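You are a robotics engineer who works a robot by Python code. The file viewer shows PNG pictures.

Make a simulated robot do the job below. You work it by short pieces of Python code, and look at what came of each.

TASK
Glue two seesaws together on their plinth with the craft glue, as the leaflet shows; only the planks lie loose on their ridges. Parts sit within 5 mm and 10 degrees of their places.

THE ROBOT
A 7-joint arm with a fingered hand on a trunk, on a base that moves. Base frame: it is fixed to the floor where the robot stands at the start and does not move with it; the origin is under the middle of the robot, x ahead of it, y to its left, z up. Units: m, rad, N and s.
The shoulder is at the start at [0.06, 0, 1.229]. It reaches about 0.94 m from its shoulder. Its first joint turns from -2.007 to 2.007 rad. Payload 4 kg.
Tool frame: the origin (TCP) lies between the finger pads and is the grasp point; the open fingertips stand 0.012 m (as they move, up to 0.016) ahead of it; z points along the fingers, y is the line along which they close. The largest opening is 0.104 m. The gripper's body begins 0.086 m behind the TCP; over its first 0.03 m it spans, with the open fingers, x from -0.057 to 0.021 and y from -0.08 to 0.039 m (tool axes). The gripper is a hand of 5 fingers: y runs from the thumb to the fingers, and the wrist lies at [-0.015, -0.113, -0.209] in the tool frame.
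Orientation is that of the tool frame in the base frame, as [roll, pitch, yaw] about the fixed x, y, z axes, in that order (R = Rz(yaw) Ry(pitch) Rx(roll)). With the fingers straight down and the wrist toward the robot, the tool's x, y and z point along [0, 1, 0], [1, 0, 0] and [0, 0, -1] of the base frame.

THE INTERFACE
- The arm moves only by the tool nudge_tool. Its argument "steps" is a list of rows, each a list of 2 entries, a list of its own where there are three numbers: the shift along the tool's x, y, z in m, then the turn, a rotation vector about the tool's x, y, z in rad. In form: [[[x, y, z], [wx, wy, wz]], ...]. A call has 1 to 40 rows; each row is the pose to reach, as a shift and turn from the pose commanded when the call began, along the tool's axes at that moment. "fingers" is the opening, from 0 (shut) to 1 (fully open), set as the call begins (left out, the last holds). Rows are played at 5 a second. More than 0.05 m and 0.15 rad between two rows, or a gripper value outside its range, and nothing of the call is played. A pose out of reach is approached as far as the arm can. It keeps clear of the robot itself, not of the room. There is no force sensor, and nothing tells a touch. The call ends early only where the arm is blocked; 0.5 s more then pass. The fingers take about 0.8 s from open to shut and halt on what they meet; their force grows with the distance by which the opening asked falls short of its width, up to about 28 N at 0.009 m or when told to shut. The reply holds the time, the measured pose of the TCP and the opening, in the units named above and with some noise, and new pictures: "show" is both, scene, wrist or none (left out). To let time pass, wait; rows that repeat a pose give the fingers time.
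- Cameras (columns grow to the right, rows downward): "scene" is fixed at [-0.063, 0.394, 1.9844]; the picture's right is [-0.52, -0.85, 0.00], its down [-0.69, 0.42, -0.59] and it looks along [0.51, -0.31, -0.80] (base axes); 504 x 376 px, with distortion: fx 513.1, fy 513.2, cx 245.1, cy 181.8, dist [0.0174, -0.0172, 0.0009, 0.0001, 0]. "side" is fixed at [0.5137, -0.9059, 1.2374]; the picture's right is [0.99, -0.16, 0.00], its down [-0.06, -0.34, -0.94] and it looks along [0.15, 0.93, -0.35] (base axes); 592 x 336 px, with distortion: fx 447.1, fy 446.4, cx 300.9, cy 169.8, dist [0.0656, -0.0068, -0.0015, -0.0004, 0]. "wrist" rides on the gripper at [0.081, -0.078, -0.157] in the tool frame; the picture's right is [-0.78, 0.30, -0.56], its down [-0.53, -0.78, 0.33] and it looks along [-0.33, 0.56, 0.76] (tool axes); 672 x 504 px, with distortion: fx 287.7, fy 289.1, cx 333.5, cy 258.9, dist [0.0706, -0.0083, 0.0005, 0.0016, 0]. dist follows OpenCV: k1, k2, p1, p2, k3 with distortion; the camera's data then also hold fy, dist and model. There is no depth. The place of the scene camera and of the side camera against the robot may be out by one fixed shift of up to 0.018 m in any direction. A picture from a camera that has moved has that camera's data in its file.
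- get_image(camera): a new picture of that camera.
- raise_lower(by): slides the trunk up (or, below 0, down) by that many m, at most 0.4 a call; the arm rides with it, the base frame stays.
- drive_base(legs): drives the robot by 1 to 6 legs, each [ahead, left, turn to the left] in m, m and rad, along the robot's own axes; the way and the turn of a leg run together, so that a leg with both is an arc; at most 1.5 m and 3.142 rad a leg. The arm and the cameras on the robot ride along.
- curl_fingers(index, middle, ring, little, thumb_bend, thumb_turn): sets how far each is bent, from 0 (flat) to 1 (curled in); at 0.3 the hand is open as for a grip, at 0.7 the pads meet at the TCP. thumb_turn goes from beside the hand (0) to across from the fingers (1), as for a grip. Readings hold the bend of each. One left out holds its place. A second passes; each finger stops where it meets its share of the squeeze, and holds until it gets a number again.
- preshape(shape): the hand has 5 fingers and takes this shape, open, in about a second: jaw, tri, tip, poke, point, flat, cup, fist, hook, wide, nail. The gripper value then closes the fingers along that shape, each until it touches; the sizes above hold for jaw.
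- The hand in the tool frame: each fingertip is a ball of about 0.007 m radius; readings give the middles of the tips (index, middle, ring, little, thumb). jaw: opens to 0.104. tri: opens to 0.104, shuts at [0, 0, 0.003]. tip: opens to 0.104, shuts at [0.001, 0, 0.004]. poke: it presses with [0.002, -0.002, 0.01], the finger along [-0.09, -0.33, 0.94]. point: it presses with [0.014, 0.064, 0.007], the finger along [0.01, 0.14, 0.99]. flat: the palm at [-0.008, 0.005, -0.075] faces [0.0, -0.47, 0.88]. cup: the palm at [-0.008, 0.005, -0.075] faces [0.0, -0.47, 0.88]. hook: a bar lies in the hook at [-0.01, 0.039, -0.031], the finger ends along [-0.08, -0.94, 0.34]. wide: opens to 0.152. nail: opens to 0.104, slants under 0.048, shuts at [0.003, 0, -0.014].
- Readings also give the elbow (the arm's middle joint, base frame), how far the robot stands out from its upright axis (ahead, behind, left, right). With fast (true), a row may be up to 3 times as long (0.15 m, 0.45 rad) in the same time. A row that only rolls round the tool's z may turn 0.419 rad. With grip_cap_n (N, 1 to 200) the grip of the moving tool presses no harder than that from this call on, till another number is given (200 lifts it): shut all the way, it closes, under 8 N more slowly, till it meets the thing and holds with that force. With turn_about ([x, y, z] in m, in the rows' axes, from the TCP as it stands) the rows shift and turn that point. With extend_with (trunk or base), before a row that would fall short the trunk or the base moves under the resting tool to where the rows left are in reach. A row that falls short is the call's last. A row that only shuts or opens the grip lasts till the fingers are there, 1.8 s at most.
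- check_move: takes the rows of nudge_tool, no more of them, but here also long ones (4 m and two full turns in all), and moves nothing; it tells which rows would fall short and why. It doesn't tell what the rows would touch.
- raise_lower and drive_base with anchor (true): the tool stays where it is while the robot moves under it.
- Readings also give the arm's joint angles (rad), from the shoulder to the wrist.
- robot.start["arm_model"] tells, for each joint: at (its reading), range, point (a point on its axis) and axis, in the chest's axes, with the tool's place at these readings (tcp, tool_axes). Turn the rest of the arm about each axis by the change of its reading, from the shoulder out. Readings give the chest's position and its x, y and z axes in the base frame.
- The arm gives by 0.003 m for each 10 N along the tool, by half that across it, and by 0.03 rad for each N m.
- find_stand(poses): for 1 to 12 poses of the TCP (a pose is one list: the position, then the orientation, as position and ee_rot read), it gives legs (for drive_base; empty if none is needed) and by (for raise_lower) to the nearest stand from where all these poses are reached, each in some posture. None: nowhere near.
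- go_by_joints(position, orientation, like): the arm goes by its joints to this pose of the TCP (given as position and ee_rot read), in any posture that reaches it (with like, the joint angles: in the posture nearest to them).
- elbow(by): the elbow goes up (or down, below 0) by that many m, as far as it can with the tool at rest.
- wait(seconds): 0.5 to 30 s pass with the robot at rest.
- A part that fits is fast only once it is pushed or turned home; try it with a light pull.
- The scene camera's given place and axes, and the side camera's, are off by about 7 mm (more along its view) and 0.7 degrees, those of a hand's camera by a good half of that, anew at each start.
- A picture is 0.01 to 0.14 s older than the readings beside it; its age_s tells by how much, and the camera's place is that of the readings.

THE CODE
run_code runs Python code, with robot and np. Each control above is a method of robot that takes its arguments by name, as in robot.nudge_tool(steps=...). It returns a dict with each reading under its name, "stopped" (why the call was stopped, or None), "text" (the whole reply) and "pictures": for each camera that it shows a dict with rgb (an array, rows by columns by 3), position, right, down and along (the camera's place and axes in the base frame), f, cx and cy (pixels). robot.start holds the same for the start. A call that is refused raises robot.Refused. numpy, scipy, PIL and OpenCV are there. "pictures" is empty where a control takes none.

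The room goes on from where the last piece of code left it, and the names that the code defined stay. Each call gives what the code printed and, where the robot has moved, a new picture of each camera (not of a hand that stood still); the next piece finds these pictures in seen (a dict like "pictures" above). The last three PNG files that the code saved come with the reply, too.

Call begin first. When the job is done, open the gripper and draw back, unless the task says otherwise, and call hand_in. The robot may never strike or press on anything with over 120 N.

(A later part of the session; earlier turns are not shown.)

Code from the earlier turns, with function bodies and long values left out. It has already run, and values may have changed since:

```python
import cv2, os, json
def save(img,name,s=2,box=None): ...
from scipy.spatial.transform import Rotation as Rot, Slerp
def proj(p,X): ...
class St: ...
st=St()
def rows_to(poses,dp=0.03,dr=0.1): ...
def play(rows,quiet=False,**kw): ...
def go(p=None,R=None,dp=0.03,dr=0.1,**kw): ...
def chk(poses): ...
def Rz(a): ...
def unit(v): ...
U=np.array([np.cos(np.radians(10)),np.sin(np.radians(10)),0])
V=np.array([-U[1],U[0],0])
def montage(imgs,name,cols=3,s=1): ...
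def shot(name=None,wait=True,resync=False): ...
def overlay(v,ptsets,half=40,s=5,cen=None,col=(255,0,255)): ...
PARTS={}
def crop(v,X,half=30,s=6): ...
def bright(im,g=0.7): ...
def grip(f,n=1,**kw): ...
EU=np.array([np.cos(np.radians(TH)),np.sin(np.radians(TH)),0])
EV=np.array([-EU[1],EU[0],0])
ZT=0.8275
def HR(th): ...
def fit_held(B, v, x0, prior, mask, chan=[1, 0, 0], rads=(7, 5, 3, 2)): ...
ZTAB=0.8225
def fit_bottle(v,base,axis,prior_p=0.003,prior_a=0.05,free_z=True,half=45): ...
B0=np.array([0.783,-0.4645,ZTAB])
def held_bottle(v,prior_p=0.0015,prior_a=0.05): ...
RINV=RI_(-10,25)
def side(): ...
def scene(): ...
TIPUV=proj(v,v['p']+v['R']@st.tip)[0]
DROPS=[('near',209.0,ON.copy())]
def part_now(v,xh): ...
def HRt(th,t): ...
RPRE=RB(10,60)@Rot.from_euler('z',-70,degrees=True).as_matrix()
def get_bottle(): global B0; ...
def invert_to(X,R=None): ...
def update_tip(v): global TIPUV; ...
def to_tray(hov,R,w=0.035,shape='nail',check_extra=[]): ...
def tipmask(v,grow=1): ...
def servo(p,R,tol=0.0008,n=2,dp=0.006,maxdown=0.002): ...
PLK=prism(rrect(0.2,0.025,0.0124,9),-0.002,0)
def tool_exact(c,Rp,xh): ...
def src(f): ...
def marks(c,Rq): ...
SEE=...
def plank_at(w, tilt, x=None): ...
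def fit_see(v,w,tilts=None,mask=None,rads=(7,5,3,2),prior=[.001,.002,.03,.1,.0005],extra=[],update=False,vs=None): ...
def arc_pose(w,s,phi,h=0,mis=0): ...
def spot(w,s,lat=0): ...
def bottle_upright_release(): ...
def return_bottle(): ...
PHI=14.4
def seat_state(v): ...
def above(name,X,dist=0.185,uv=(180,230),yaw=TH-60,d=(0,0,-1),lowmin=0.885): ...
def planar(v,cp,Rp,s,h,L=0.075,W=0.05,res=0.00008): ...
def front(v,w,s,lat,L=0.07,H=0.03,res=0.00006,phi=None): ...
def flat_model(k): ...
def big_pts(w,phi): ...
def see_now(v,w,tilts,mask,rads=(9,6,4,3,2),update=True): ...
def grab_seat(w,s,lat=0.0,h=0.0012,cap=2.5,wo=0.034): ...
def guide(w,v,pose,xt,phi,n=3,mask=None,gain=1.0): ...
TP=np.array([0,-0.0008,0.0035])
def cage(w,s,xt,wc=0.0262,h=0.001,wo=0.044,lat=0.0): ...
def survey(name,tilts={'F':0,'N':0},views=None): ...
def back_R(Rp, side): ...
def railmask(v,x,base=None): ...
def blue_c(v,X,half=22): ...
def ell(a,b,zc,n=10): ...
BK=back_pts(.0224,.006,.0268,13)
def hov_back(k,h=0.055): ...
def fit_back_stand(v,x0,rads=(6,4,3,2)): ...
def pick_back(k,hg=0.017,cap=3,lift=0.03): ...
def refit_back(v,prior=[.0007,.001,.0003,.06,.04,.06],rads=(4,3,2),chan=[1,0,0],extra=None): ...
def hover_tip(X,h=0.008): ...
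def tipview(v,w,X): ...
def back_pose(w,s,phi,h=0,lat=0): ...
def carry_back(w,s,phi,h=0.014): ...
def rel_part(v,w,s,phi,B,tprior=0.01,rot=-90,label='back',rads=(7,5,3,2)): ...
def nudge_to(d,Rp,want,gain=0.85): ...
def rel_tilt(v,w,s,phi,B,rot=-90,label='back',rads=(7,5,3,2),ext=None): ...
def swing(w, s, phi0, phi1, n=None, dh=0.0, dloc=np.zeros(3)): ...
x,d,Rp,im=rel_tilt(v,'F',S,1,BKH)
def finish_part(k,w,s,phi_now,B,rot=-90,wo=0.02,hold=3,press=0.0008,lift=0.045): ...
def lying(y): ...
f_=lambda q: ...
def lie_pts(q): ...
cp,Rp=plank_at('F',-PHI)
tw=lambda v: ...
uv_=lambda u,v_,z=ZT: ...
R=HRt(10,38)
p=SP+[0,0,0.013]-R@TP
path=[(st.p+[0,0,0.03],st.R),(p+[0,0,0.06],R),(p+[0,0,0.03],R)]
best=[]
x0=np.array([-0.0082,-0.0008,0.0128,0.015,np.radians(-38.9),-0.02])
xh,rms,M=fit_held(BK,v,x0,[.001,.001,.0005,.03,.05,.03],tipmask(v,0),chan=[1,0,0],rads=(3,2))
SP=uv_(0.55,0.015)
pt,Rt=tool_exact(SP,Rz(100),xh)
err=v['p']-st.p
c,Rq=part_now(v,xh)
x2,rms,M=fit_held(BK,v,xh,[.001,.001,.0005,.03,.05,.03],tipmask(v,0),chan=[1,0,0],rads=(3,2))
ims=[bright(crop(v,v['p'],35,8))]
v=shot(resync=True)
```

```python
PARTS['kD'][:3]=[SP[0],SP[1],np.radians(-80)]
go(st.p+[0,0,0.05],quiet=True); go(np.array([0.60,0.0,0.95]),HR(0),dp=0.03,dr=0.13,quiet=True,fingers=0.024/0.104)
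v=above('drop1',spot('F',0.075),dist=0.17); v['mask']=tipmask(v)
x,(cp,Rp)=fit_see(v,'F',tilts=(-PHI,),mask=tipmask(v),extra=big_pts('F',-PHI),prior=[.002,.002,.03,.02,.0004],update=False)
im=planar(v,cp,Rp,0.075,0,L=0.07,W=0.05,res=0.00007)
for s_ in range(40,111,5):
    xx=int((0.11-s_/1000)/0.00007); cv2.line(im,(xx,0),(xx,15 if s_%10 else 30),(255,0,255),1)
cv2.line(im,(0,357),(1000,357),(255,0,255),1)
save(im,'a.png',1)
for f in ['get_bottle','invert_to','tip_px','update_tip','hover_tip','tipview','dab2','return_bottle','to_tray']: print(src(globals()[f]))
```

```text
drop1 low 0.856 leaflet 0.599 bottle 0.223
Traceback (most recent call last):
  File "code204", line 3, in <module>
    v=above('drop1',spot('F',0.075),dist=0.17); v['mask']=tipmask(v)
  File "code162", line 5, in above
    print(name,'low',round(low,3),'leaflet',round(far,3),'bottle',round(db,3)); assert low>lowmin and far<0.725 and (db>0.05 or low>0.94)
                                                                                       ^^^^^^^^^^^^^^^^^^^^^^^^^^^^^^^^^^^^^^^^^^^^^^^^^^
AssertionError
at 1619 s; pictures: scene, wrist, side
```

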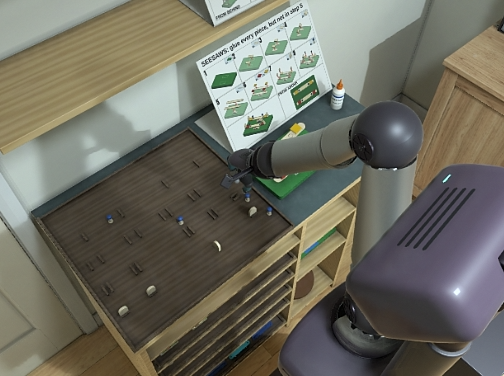

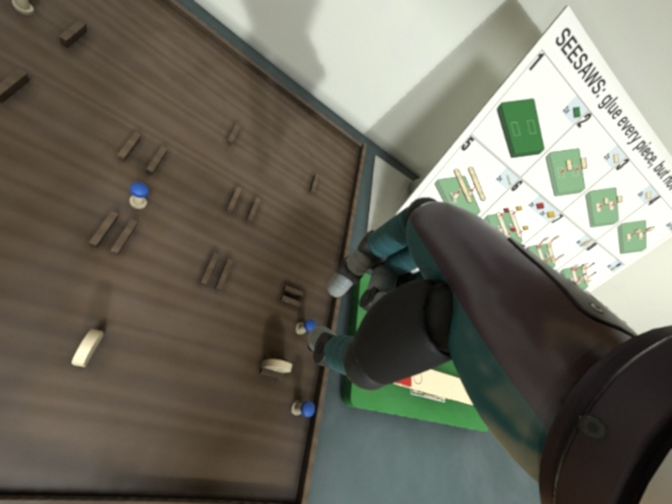

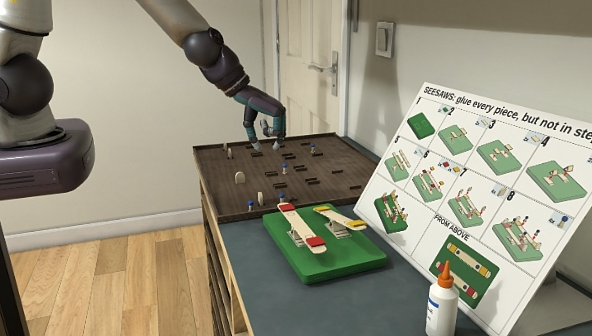

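```python
v=above('drop1',spot('F',0.075),dist=0.21); v['mask']=tipmask(v)
x,(cp,Rp)=fit_see(v,'F',tilts=(-PHI,),mask=tipmask(v),extra=big_pts('F',-PHI),prior=[.002,.002,.03,.02,.0004],update=False)
def ruler(v,cp,Rp,s,h=0,L=0.07,W=0.05,res=0.00007):
    im=planar(v,cp,Rp,s,h,L=L,W=W,res=res)
    for s_ in range(-120,121,5):
        xx=int((s+L/2-s_/1000)/res)
        if 0<=xx<im.shape[1]:
            cv2.line(im,(xx,0),(xx,15 if s_%10 else 30),(255,0,255),1)
            if s_%10==0: cv2.putText(im,str(s_),(xx+2,42),0,0.45,(255,0,255),1)
    for a in (-.0125,0,.0125):
        yy=int((W/2+a)/res); cv2.line(im,(0,yy),(60 if a else im.shape[1],yy),(255,0,255),1)
    return im
save(ruler(v,cp,Rp,0.075),'a.png',1)
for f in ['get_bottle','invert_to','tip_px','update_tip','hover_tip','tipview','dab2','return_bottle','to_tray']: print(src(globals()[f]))
```

```text
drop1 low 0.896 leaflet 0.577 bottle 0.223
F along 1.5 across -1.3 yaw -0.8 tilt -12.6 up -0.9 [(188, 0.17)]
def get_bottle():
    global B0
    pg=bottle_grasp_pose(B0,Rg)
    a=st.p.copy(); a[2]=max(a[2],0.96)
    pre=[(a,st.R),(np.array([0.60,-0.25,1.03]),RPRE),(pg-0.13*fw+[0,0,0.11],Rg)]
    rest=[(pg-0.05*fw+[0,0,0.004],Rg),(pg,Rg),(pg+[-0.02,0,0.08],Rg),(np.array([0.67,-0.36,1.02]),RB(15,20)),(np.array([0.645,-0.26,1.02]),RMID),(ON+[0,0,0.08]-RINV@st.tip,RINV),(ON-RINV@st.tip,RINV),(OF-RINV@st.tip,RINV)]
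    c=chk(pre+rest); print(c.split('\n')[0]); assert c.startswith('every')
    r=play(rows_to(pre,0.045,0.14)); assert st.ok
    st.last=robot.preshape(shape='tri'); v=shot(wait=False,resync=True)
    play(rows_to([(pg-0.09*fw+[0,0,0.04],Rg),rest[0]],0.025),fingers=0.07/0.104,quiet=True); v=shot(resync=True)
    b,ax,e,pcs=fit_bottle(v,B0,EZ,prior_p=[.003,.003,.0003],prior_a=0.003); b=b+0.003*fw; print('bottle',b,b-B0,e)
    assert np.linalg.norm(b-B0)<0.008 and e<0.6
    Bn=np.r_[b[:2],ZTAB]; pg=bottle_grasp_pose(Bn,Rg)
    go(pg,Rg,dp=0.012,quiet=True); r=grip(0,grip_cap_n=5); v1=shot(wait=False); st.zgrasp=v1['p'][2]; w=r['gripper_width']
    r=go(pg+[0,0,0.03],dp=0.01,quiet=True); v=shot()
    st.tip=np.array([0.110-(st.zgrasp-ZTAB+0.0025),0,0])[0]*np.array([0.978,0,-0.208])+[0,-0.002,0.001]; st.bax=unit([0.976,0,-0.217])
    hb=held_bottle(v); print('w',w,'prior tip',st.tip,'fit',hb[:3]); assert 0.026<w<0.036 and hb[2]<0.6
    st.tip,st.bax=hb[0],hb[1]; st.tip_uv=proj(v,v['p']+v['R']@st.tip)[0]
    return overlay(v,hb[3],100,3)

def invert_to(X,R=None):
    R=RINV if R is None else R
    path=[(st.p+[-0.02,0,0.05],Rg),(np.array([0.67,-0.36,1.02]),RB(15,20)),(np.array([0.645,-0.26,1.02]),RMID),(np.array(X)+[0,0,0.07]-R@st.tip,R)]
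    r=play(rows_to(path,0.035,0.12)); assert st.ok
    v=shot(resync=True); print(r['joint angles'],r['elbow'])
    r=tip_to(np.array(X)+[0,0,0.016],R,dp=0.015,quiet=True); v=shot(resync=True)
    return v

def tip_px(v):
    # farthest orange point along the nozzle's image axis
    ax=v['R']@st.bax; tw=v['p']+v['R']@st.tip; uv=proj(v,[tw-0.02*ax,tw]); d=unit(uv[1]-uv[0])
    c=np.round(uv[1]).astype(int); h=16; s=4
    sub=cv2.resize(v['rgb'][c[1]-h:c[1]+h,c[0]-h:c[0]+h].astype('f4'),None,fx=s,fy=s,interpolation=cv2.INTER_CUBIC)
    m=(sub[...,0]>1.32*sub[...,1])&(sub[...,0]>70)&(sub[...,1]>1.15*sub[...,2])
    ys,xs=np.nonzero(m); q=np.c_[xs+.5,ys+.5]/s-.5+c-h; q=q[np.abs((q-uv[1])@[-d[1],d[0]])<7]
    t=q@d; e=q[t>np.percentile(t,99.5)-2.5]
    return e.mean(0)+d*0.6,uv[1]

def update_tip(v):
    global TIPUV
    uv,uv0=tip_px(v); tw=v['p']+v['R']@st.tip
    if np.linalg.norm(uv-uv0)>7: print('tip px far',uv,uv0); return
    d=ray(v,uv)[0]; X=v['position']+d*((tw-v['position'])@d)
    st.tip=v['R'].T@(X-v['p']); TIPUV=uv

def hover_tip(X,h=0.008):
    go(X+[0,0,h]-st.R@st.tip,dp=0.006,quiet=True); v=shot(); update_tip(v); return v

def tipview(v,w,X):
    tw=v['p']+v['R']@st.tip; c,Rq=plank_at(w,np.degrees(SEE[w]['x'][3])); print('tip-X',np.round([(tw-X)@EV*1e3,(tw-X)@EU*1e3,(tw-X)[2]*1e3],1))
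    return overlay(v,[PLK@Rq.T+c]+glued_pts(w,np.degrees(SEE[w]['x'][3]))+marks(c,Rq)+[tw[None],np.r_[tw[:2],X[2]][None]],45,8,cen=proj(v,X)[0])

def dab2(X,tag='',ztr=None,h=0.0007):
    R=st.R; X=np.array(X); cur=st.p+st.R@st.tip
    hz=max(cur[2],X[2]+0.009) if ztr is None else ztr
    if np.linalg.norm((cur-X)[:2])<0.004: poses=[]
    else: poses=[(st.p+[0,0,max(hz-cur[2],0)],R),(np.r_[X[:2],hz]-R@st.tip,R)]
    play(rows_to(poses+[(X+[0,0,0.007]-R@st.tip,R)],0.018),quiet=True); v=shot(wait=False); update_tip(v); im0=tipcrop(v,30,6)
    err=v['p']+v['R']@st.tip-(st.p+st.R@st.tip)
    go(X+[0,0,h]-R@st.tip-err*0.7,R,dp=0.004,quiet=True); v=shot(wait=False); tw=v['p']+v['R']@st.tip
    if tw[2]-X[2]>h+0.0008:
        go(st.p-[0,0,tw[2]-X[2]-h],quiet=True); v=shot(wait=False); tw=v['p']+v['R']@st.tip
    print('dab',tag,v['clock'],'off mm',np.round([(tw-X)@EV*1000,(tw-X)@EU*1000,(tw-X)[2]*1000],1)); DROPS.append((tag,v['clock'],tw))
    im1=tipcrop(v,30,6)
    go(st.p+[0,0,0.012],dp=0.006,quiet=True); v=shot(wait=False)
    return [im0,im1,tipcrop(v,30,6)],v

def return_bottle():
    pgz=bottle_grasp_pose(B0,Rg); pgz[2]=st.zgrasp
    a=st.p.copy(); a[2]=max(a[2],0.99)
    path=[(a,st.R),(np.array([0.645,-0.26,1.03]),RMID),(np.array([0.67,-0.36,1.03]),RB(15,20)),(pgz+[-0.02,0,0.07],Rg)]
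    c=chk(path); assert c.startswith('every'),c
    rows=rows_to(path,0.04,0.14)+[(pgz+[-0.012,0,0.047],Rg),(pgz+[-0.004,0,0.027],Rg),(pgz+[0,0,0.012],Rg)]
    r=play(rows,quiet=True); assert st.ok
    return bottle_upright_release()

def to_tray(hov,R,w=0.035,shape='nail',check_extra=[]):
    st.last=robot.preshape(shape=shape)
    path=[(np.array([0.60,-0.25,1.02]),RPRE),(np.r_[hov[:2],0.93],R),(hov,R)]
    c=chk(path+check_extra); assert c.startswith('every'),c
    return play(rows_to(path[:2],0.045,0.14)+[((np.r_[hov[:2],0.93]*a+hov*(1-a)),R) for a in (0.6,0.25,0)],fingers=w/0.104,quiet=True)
at 1623 s; pictures: scene, wrist, side, a.png
```

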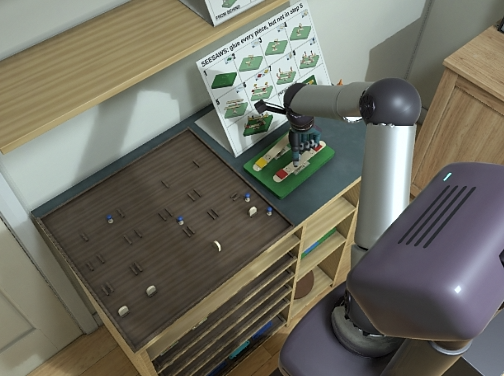

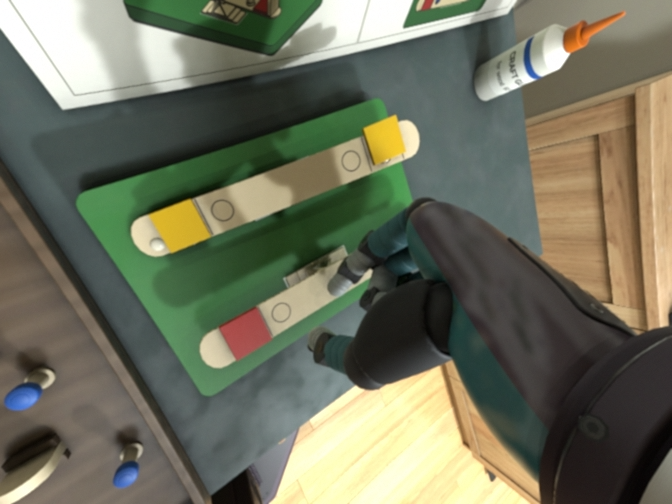

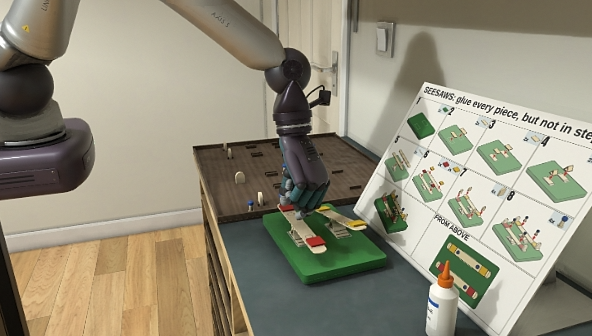

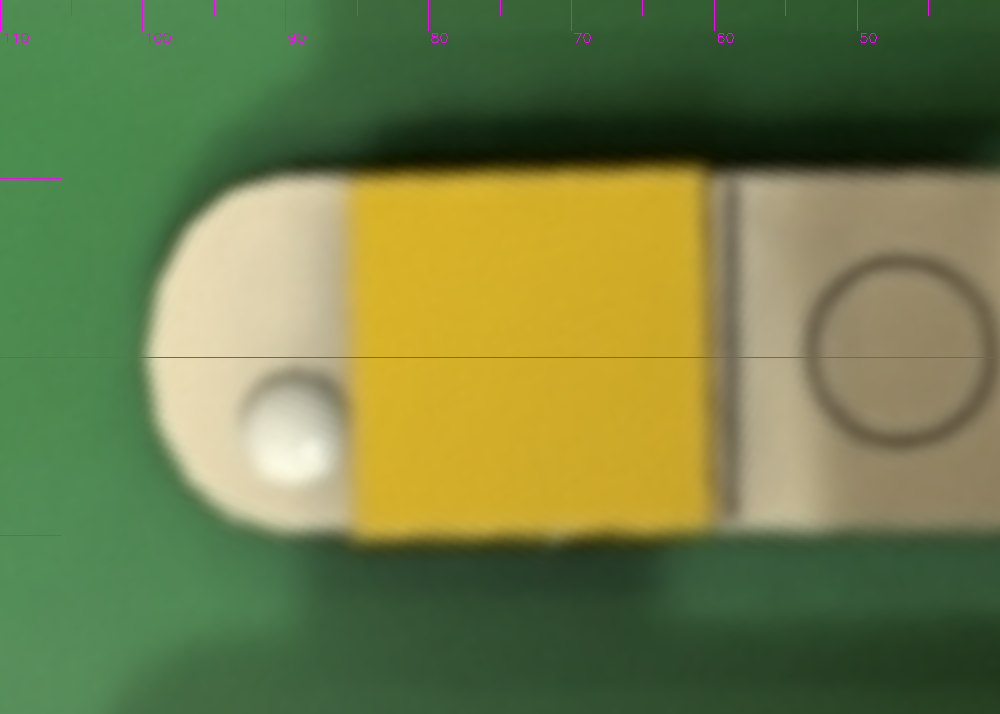

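```python
print(np.round(RINV,3)); print('bottle axis',RINV@st.bax,'tip',st.tip)
dray=unit(RINV@(st.tip-st.cT)); print('ray',dray,dray@EU,dray@EV, 'cam rel tip',RINV@(st.cT-st.tip))
print(DROPS[-5:])
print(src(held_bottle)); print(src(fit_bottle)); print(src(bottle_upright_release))
montage([crop(v,np.r_[B0[:2],ZTAB+0.035],50,8),crop(v,spot('F',-0.07),40,10)],'a.png',cols=2)
```

```text
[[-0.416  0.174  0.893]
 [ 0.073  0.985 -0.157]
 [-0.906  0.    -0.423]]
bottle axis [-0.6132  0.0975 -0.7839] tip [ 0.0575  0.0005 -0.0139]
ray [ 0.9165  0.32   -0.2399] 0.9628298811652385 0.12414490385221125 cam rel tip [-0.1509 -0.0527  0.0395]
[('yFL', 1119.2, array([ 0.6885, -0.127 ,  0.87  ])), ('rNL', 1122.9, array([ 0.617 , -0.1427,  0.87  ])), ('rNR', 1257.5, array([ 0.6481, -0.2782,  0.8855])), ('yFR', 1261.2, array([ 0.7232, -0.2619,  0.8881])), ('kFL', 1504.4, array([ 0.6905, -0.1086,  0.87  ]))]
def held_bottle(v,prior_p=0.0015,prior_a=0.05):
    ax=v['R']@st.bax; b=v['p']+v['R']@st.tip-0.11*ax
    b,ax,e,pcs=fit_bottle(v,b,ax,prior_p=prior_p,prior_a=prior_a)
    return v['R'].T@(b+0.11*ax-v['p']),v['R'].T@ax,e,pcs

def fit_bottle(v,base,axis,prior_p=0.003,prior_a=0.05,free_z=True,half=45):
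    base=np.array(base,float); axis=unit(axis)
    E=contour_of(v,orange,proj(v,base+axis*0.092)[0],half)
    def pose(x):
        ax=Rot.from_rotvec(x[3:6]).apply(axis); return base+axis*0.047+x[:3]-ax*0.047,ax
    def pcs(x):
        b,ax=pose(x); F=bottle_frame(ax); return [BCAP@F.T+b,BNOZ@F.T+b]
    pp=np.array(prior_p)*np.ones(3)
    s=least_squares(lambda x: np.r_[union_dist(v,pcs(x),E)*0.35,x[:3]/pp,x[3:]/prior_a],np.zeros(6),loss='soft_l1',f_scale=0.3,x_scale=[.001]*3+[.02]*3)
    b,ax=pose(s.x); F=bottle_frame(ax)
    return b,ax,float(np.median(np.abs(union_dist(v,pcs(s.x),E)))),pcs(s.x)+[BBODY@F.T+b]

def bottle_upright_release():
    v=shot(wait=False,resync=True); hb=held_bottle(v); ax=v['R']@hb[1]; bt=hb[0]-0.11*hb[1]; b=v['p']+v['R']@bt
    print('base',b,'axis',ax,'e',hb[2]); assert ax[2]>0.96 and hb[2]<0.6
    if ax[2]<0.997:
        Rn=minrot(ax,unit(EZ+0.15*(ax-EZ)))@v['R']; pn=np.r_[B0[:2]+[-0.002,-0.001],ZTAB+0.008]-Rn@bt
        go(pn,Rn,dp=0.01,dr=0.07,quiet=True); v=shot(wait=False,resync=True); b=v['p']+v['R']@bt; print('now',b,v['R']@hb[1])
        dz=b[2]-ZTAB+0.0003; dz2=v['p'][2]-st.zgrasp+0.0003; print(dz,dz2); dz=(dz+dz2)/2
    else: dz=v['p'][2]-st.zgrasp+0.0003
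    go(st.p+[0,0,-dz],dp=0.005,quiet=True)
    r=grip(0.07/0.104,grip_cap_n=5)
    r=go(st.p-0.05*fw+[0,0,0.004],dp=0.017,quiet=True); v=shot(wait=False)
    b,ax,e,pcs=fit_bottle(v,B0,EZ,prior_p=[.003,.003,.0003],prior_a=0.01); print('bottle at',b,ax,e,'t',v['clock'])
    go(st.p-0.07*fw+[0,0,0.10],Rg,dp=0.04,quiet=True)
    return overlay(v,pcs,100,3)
at 1623 s; pictures: a.png
```

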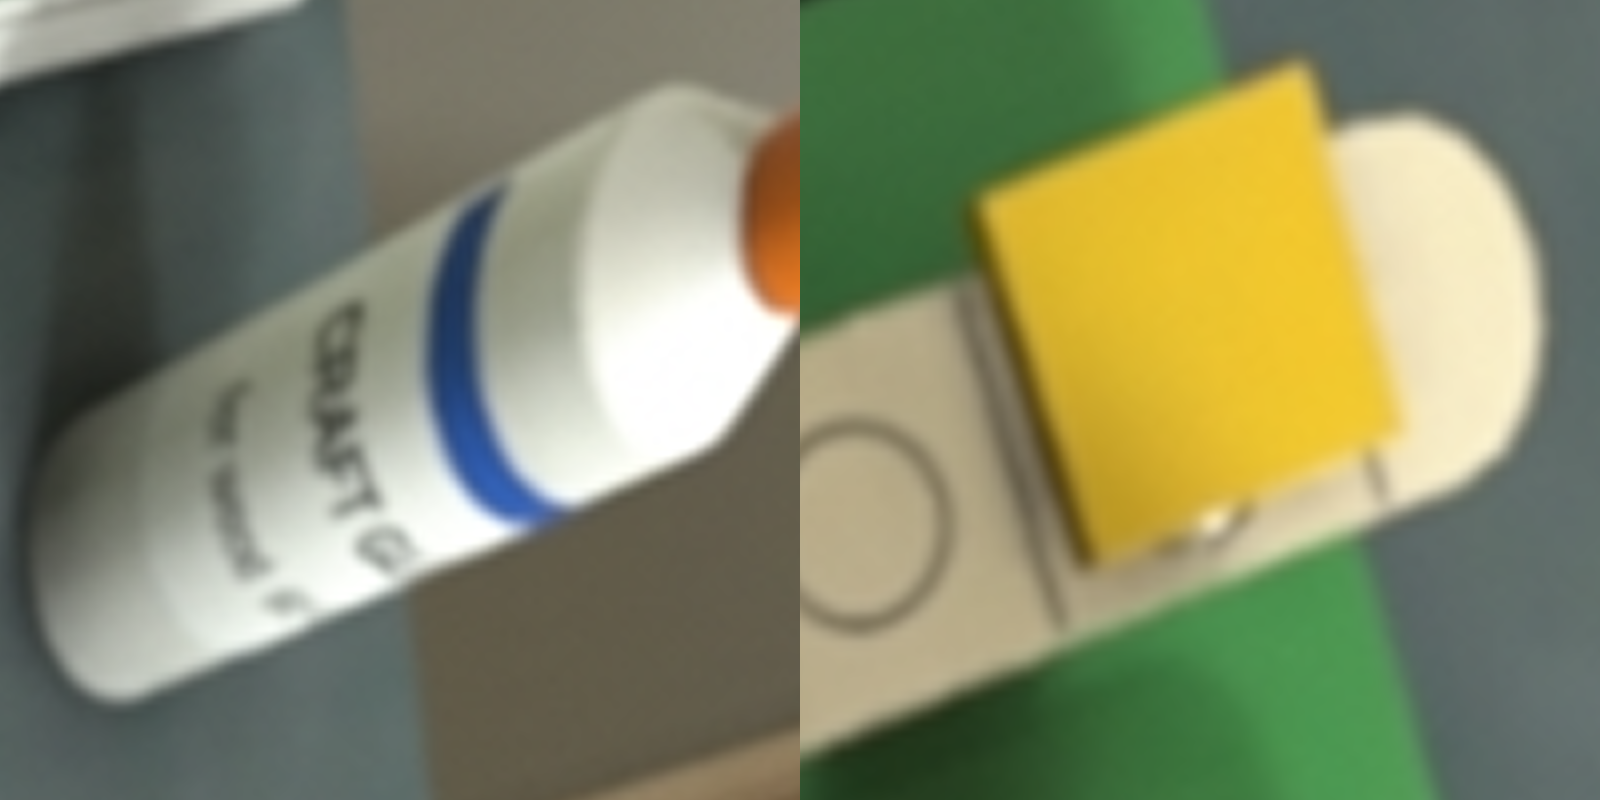

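```python
SEE['F']['x'][:3]=[0.0015,-0.0013,np.radians(-0.85)]; SEE['F']['x'][3]=np.radians(-PHI)
st.xh=np.array([0,-0.0018,0.020,0.09,0,-0.06])
hv,Rh=hov_back('kD'); print(chk([(np.array([0.60,-0.25,1.02]),RPRE),(np.r_[hv[:2],0.93],Rh),(hv,Rh),(hv-[0,0,0.04],Rh)]))
i0=get_bottle()
DB=0.005
X=spot('F',0.0885,DB+0.001)
v=invert_to(X); update_tip(v); v=hover_tip(X,0.008)
montage([i0,tipview(v,'F',X),crop(side(),X,30,12)],'a.png',cols=3)
```

```text
every row is in reach
fingertips at the last pose, as now bent (base frame): [[0.543, 0.09, 0.839], [0.53, 0.112, 0.89], [0.514, 0.112, 0.899], [0.502, 0.111, 0.905], [0.536, 0.129, 0.841]]
every row is in reach
t 1627.5 pos [ 0.6656 -0.5211  0.9816] err mm [ 1.1 -0.8  1.9] rot 0.0023 w 0.0262
bottle [ 0.7821 -0.4621  0.8223] [-0.0009  0.0024 -0.0002] 0.3102459296962792
w 0.0301 prior tip [ 0.0593 -0.002  -0.0116] fit (array([ 0.0592, -0.0018, -0.0153]), array([ 0.967 , -0.0161, -0.2544]), 0.17866336753945689)
t 1645.8 pos [ 0.735  -0.113   0.9672] err mm [0.5 1.1 2.9] rot 0.0081 w 0.029
[0.881, 0.754, 0.347, 1.838, -1.339, -0.777, -0.778] [0.3302, -0.1724, 1.3541]
tip px far [245.9171 236.118 ] [261.2931 251.0136]
tip-X [ 0.1 -0.4  7.3]
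at 1650 s; pictures: scene, wrist, side
```

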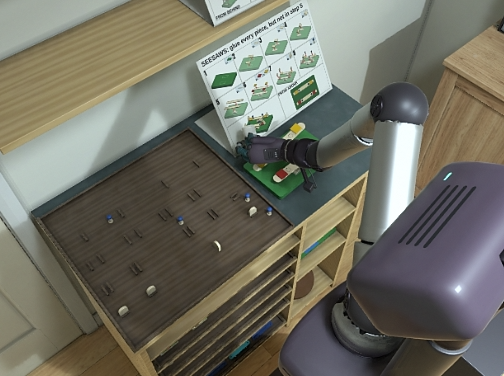

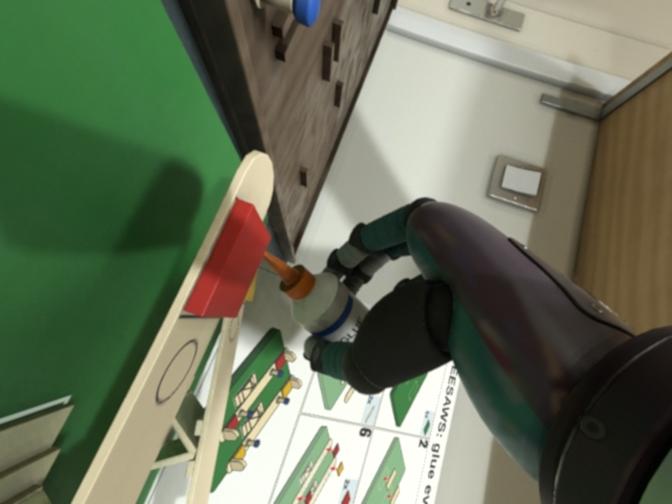

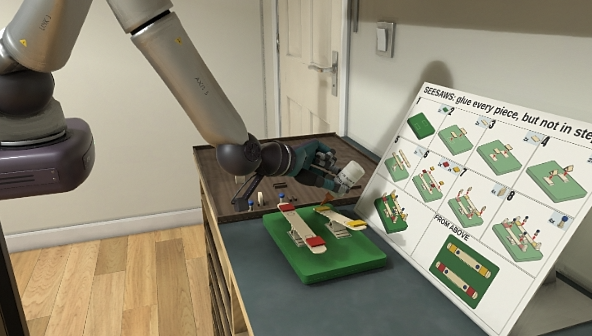

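```python
sv=side(); tw_=v['p']+v['R']@st.tip
print(st.tip, TIPUV, proj(v,tw_))
hb=held_bottle(v); print(hb[:3])
cq,Rq=plank_at('F',-PHI)
montage([overlay(v,hb[3][:2]+[tw_[None]],40,8,cen=proj(v,tw_)[0]),overlay(sv,[PLK@Rq.T+cq,tw_[None],(tw_-0.03*v['R']@st.bax)[None]],25,13,cen=proj(sv,tw_)[0])],'a.png',cols=2)
```

```text
[ 0.0595  0.0001 -0.0163] [261.2931 251.0136] [[261.2931 251.0136]]
(array([ 0.0645, -0.0105, -0.0548]), array([ 0.4775,  0.5172, -0.7103]), 2.6062266806562775)
at 1650 s; pictures: a.png
```

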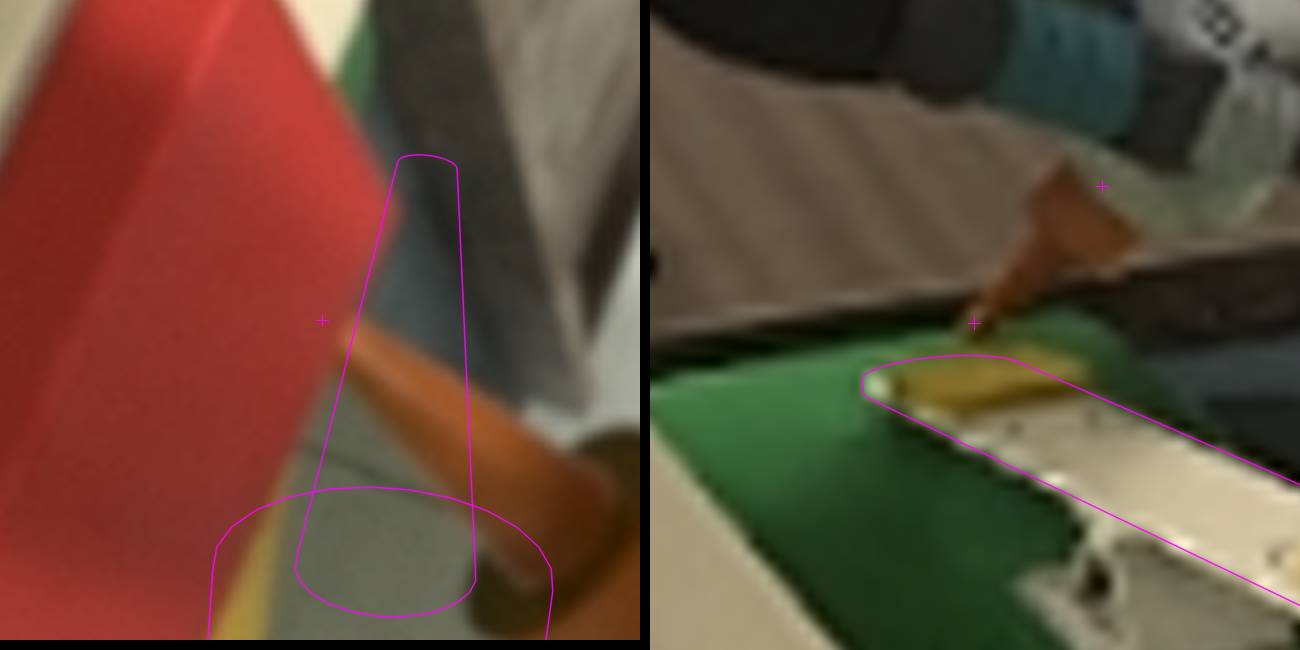

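```python
def dab3(X,tag='',h=0.0007):
    R=st.R; v=shot(wait=False); err=v['p']+v['R']@st.tip-(st.p+st.R@st.tip)
    go(X+[0,0,h]-R@st.tip-err*0.7,R,dp=0.004,quiet=True); v=shot(wait=False); tw=v['p']+v['R']@st.tip
    if tw[2]-X[2]>h+0.0008:
        go(st.p-[0,0,tw[2]-X[2]-h],quiet=True); v=shot(wait=False); tw=v['p']+v['R']@st.tip
    print('dab',tag,v['clock'],'off mm',np.round([(tw-X)@EV*1000,(tw-X)@EU*1000,(tw-X)[2]*1000],1)); DROPS.append((tag,v['clock'],tw))
    im1=crop(side(),X,20,12)
    go(st.p+[0,0,0.012],dp=0.006,quiet=True); go(st.p+[0,0,0.03],dp=0.015,quiet=True); v=shot(wait=False)
    return [im1,crop(v,X,30,8)],v
ims,v=dab3(X,'kFL2')
montage(ims,'a.png',cols=2)
```

```text
dab kFL2 1650.4 off mm [-1.  -0.1 -0.4]
at 1652 s; pictures: scene, wrist, side, a.png
```

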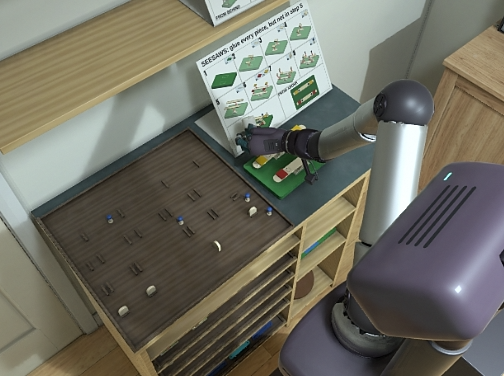

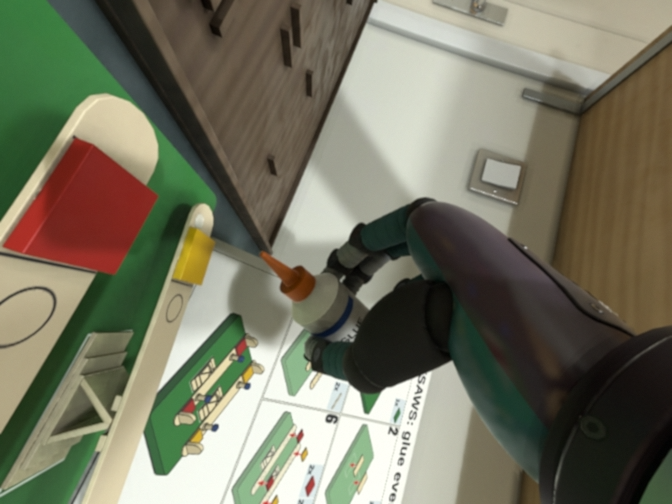

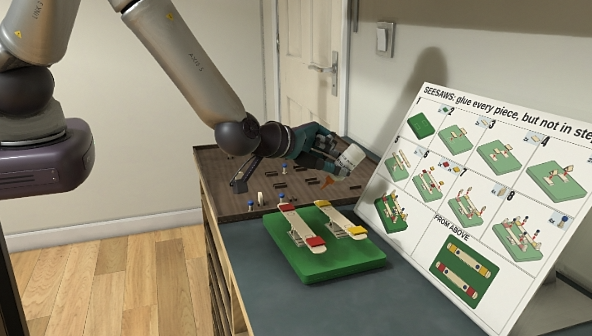

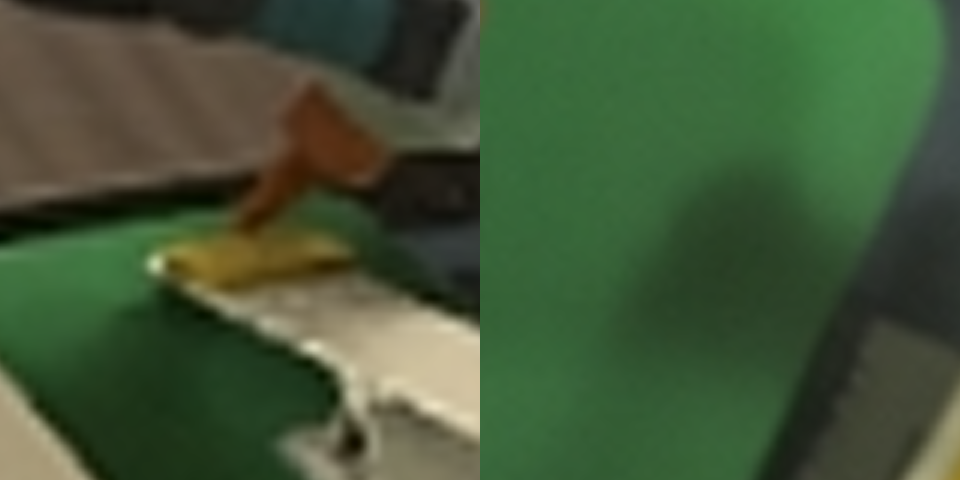

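```python
v=shot(wait=False); X0_,_=arc_pose('F',0.0885,0); cq,Rq=plank_at('F',0); sv=side()
montage([overlay(v,[PLK@Rq.T+cq,X0_[None]],22,14,cen=proj(v,X0_)[0]),crop(v,X0_,22,14),overlay(sv,[PLK@Rq.T+cq],44,7)],'a.png',cols=3)
```

```text
at 1653 s; pictures: a.png
```

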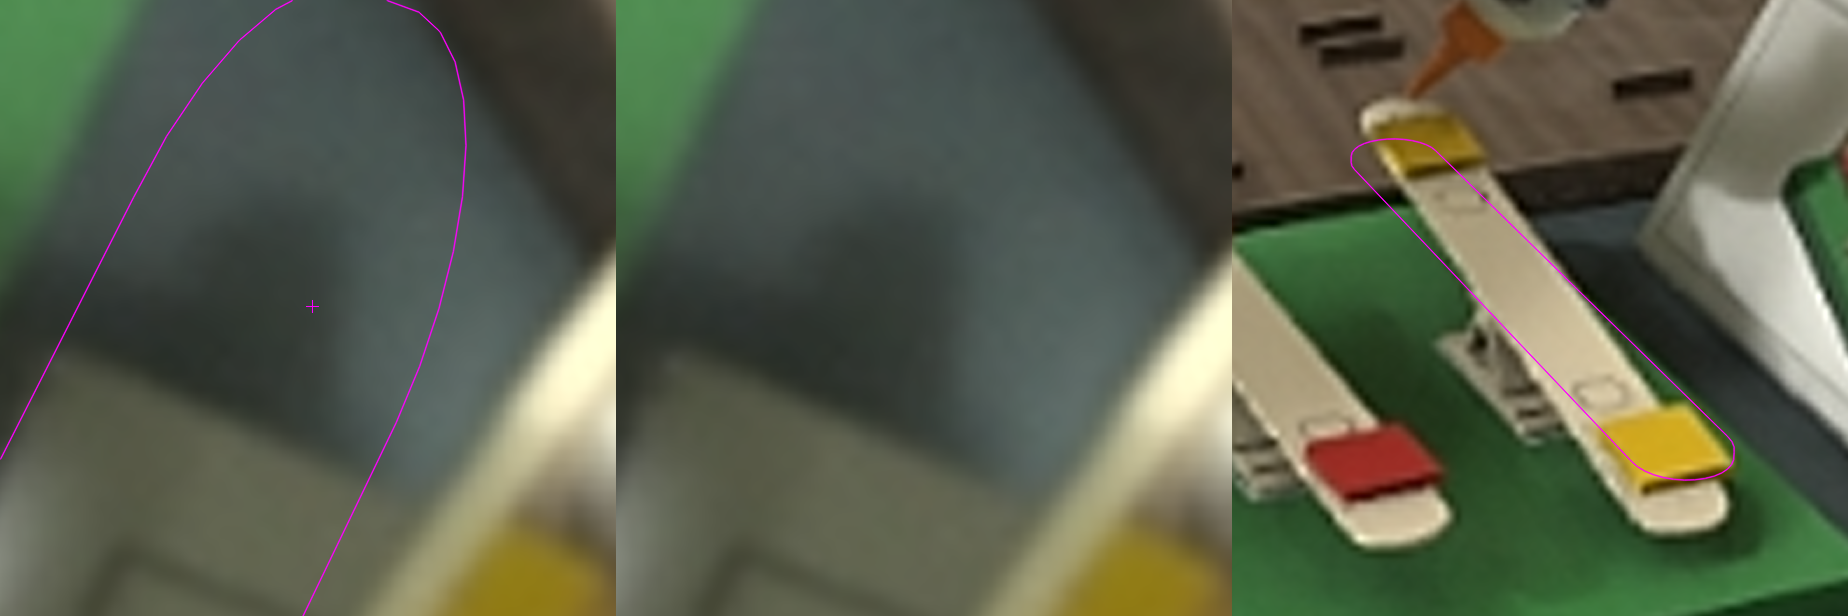

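```python
v_old=v
go(st.p+[0,0,0.03],dp=0.015,quiet=True); v=shot(wait=False); sv=side()
X1_,_=arc_pose('F',0.0885,9)
montage([crop(v_old,X1_,25,12),crop(v,X0_,40,8),overlay(sv,[PLK@Rq.T+cq],44,7)],'a.png',cols=3)
```

```text
at 1654 s; pictures: scene, wrist, side, a.png
```

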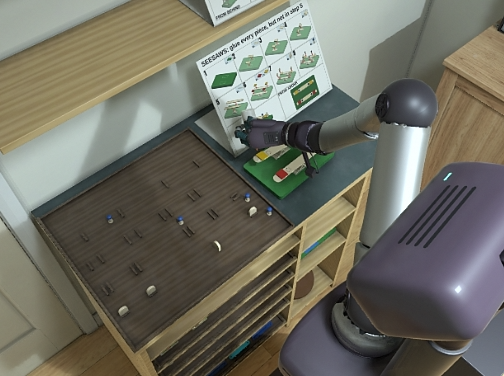

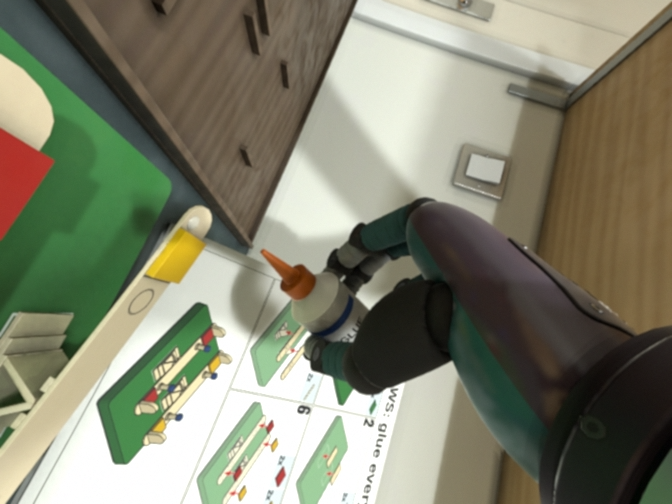

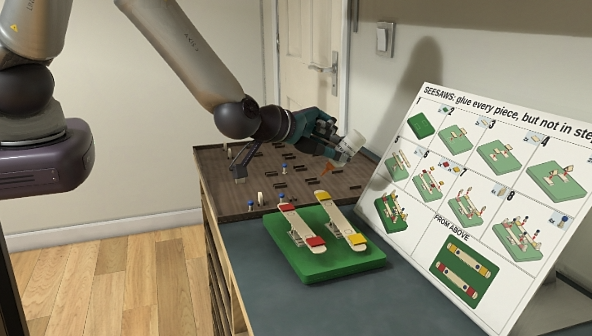

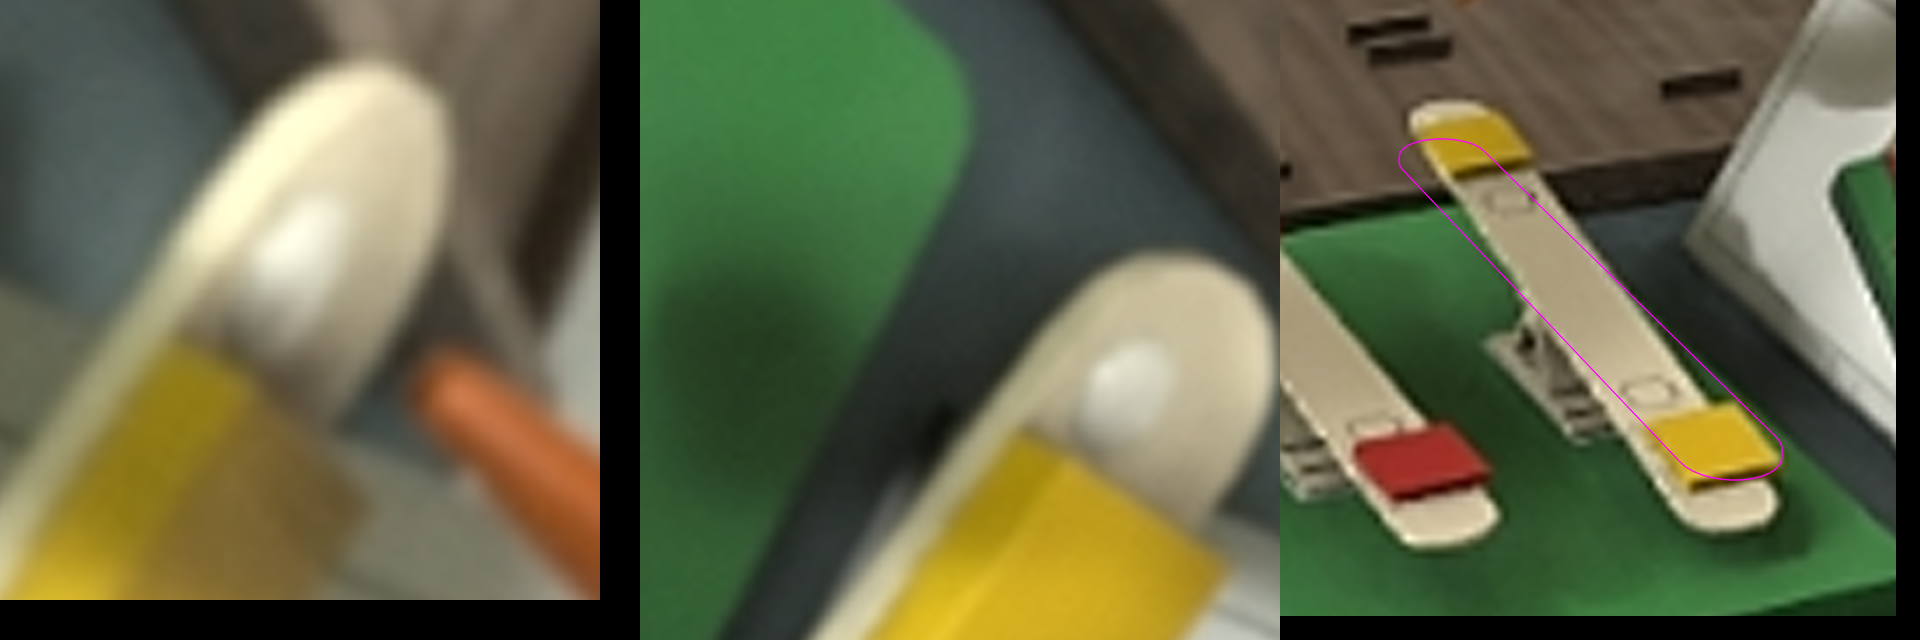

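```python
v=shot(wait=False)
m=np.zeros((504,672),'u1'); cv2.fillPoly(m,[np.array([(255,240),(340,250),(420,195),(672,300),(672,504),(290,504),(290,330)])],1)
x,(cp,Rp)=fit_see(v,'F',tilts=(0,5,10,14),mask=m,extra=big_pts('F',9),prior=[.0005,.0005,.005,.1,.0003]); ph=np.degrees(x[3])
i0=overlay(v,[PLK@Rp.T+cp],110,3,cen=np.array([130,300]))
montage([i0],'a.png',cols=1)
```

```text
F along 1.5 across -0.9 yaw -0.9 tilt 0.4 up 2.3 [(85, 0.06)]
at 1654 s; pictures: a.png
```

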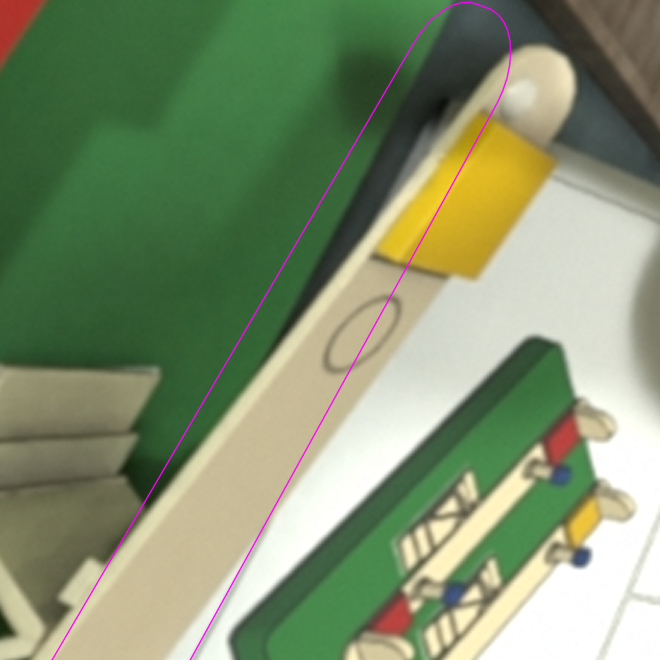

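```python
for ph in (6,8,10,12,14):
    cp,Rp=plank_at('F',ph); print(ph,proj(v,[cp+Rp@[0.046,0,0],cp+Rp@[0.1,0,0],cp+Rp@[0.0895,0.0049,0.0008]]).round(1).ravel())
print(363/3+20,335/3+190,'| drop',519/3+20,96/3+190)
cp,Rp=plank_at('F',10)
montage([overlay(v,[PLK@Rp.T+cp]+marks(cp,Rp),80,4,cen=np.array([160,270]))],'a.png',cols=1)
```

```text
6 [136.5 296.3 199.4 201.  185.4 215.4]
8 [139.6 298.1 205.6 204.3 191.2 218.6]
10 [142.8 299.9 211.6 207.8 196.9 221.9]
12 [145.8 301.9 217.5 211.4 202.4 225.4]
14 [148.7 304.  223.2 215.3 207.7 229.1]
141.0 301.6666666666667 | drop 193.0 222.0
at 1654 s; pictures: a.png
```

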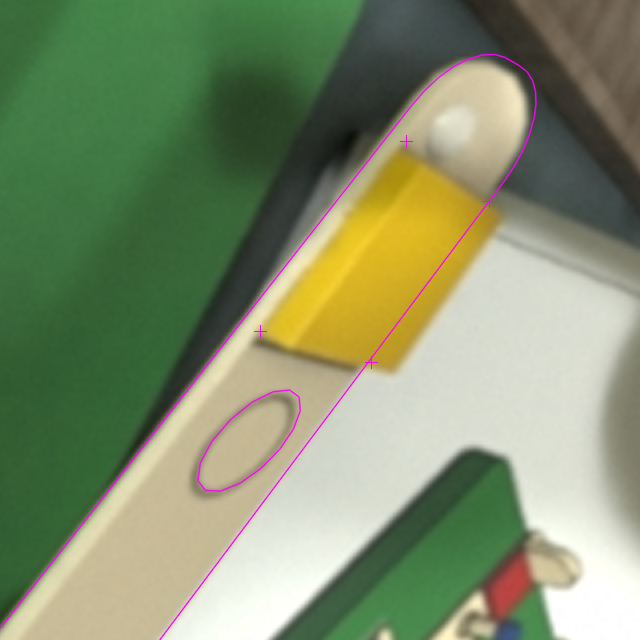

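```python
SEE['F']['x'][0]=0.0007; SEE['F']['x'][3]=np.radians(9.5)
lat=0.006+DB
X=spot('F',0.0895,lat); go(X+[0,0,0.014]-st.R@st.tip,dp=0.015,quiet=True); v=hover_tip(X,0.006); ims=[tipview(v,'F',X)]
err=v['p']-st.p
Xs_=[arc_pose('F',0.0895,ph)[0]+lat*EU for ph in (9.5,8,6.5,5,3.5,2,1,0.5,0.5)]
play([(X_+[0,0,0.0007]-st.R@st.tip-0.7*err,st.R) for X_ in Xs_],quiet=True); v=shot(wait=False); SEE['F']['x'][3]=0
ims.append(tipview(v,'F',Xs_[-1])); print(v['clock']); DROPS.append(('kFL3',v['clock'],Xs_[-1]))
go(st.p+[0,0,0.009],dp=0.003,quiet=True); go(st.p+[0,0,0.04],dp=0.02,quiet=True); v=shot(wait=False)
ims.append(crop(v,Xs_[-1],30,12))
montage(ims,'a.png',cols=3,s=0.8)
```

```text
tip-X [ 1.4 -0.7  4.6]
tip-X [-0.4  0.1  0.1]
1659.7
at 1662 s; pictures: scene, wrist, side, a.png
```

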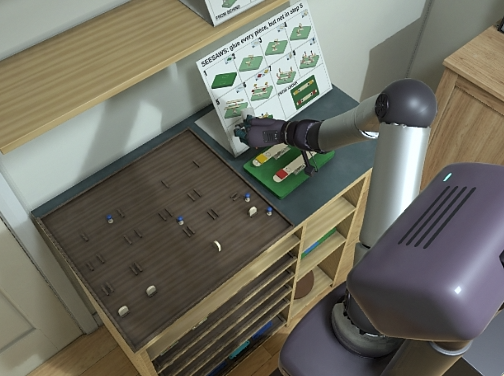

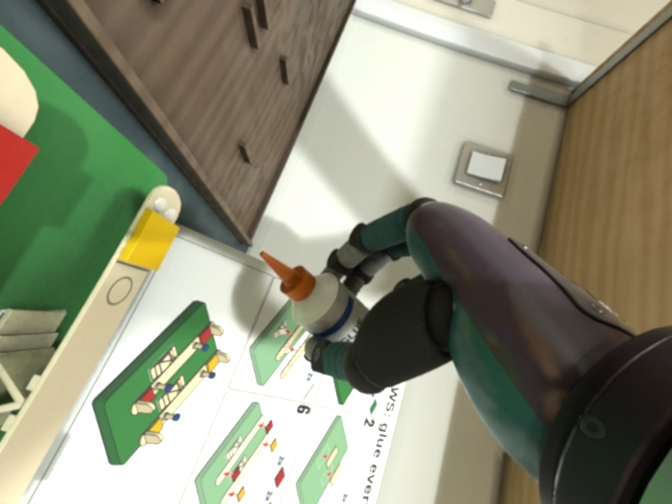

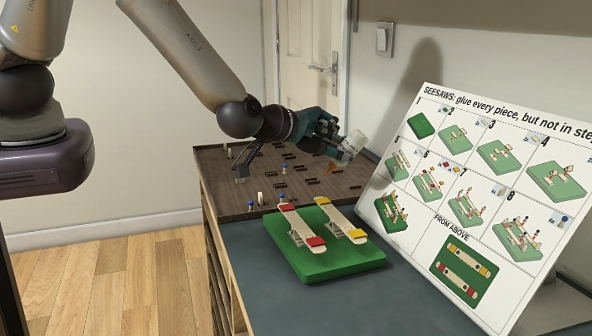

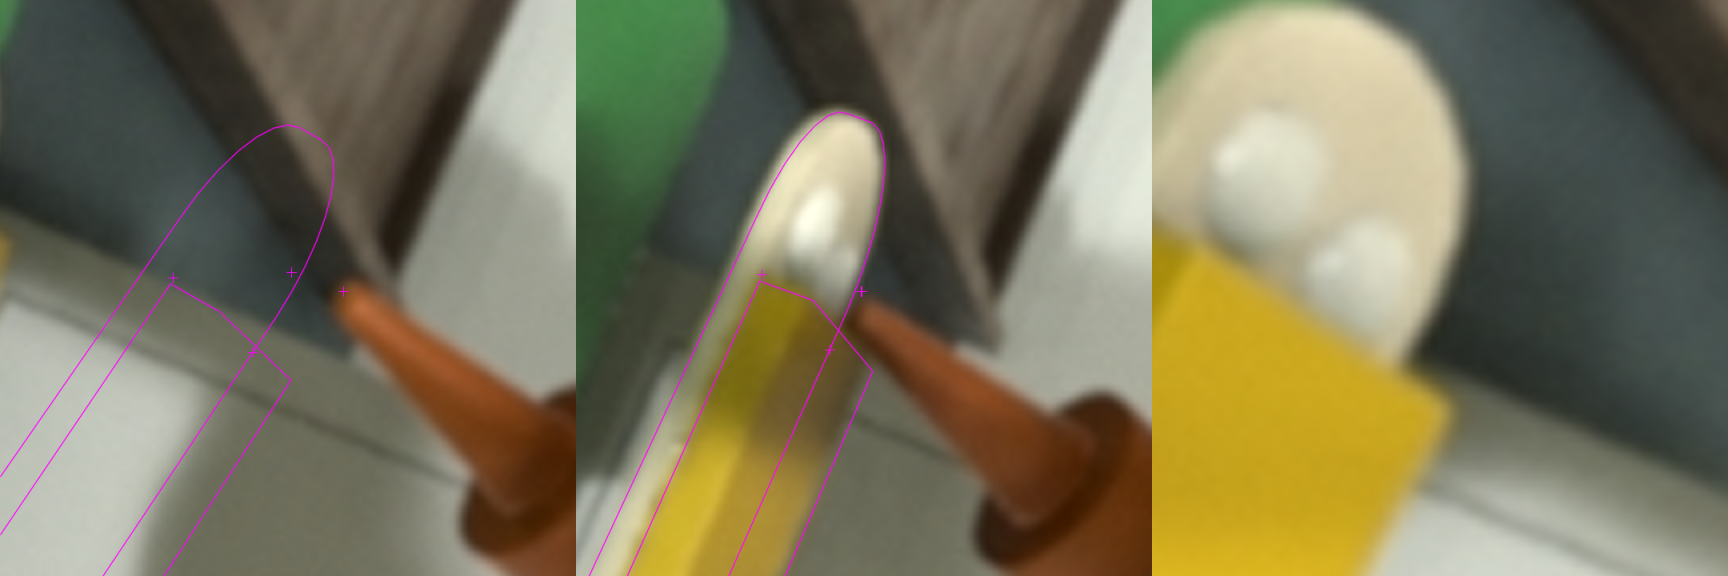

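```python
i0=return_bottle()
hv,Rh=hov_back('kD'); to_tray(hv,Rh,w=0.024,shape='tip'); assert st.ok
ims=pick_back('kD',hg=0.017,cap=3,lift=0.03)
montage([i0]+ims,'a.png',cols=3,s=0.9)
```

```text
base [ 0.7877 -0.4606  0.834 ] axis [-0.1125 -0.052   0.9923] e 0.18918634340434437
now [ 0.7805 -0.4669  0.8304] [-0.0165 -0.0048  0.9999]
0.008219970687165878 0.009607086100552087
bottle at [ 0.7762 -0.467   0.8223] [-0.0011 -0.0008  1.    ] 0.3429876839644095 t 1674.0
kD seen [-0.6  1.4] -79.8 [(20, 0.09)]
open: base in tool [-1.5  0.6 20.2] [(22, 0.07)]
closed w 0.0 tips [  2.2   4.5   4.9   0.1 -11.5   4. ] base z 20.6
held t 1687.7 [-1.1 -3.4 20.4] [ 1.4  0.2 -1.9] [(16, 0.14)] tips [  2.2   4.5   4.9   0.1 -11.5   4. ]
at 1688 s; pictures: scene, wrist, side, a.png
```

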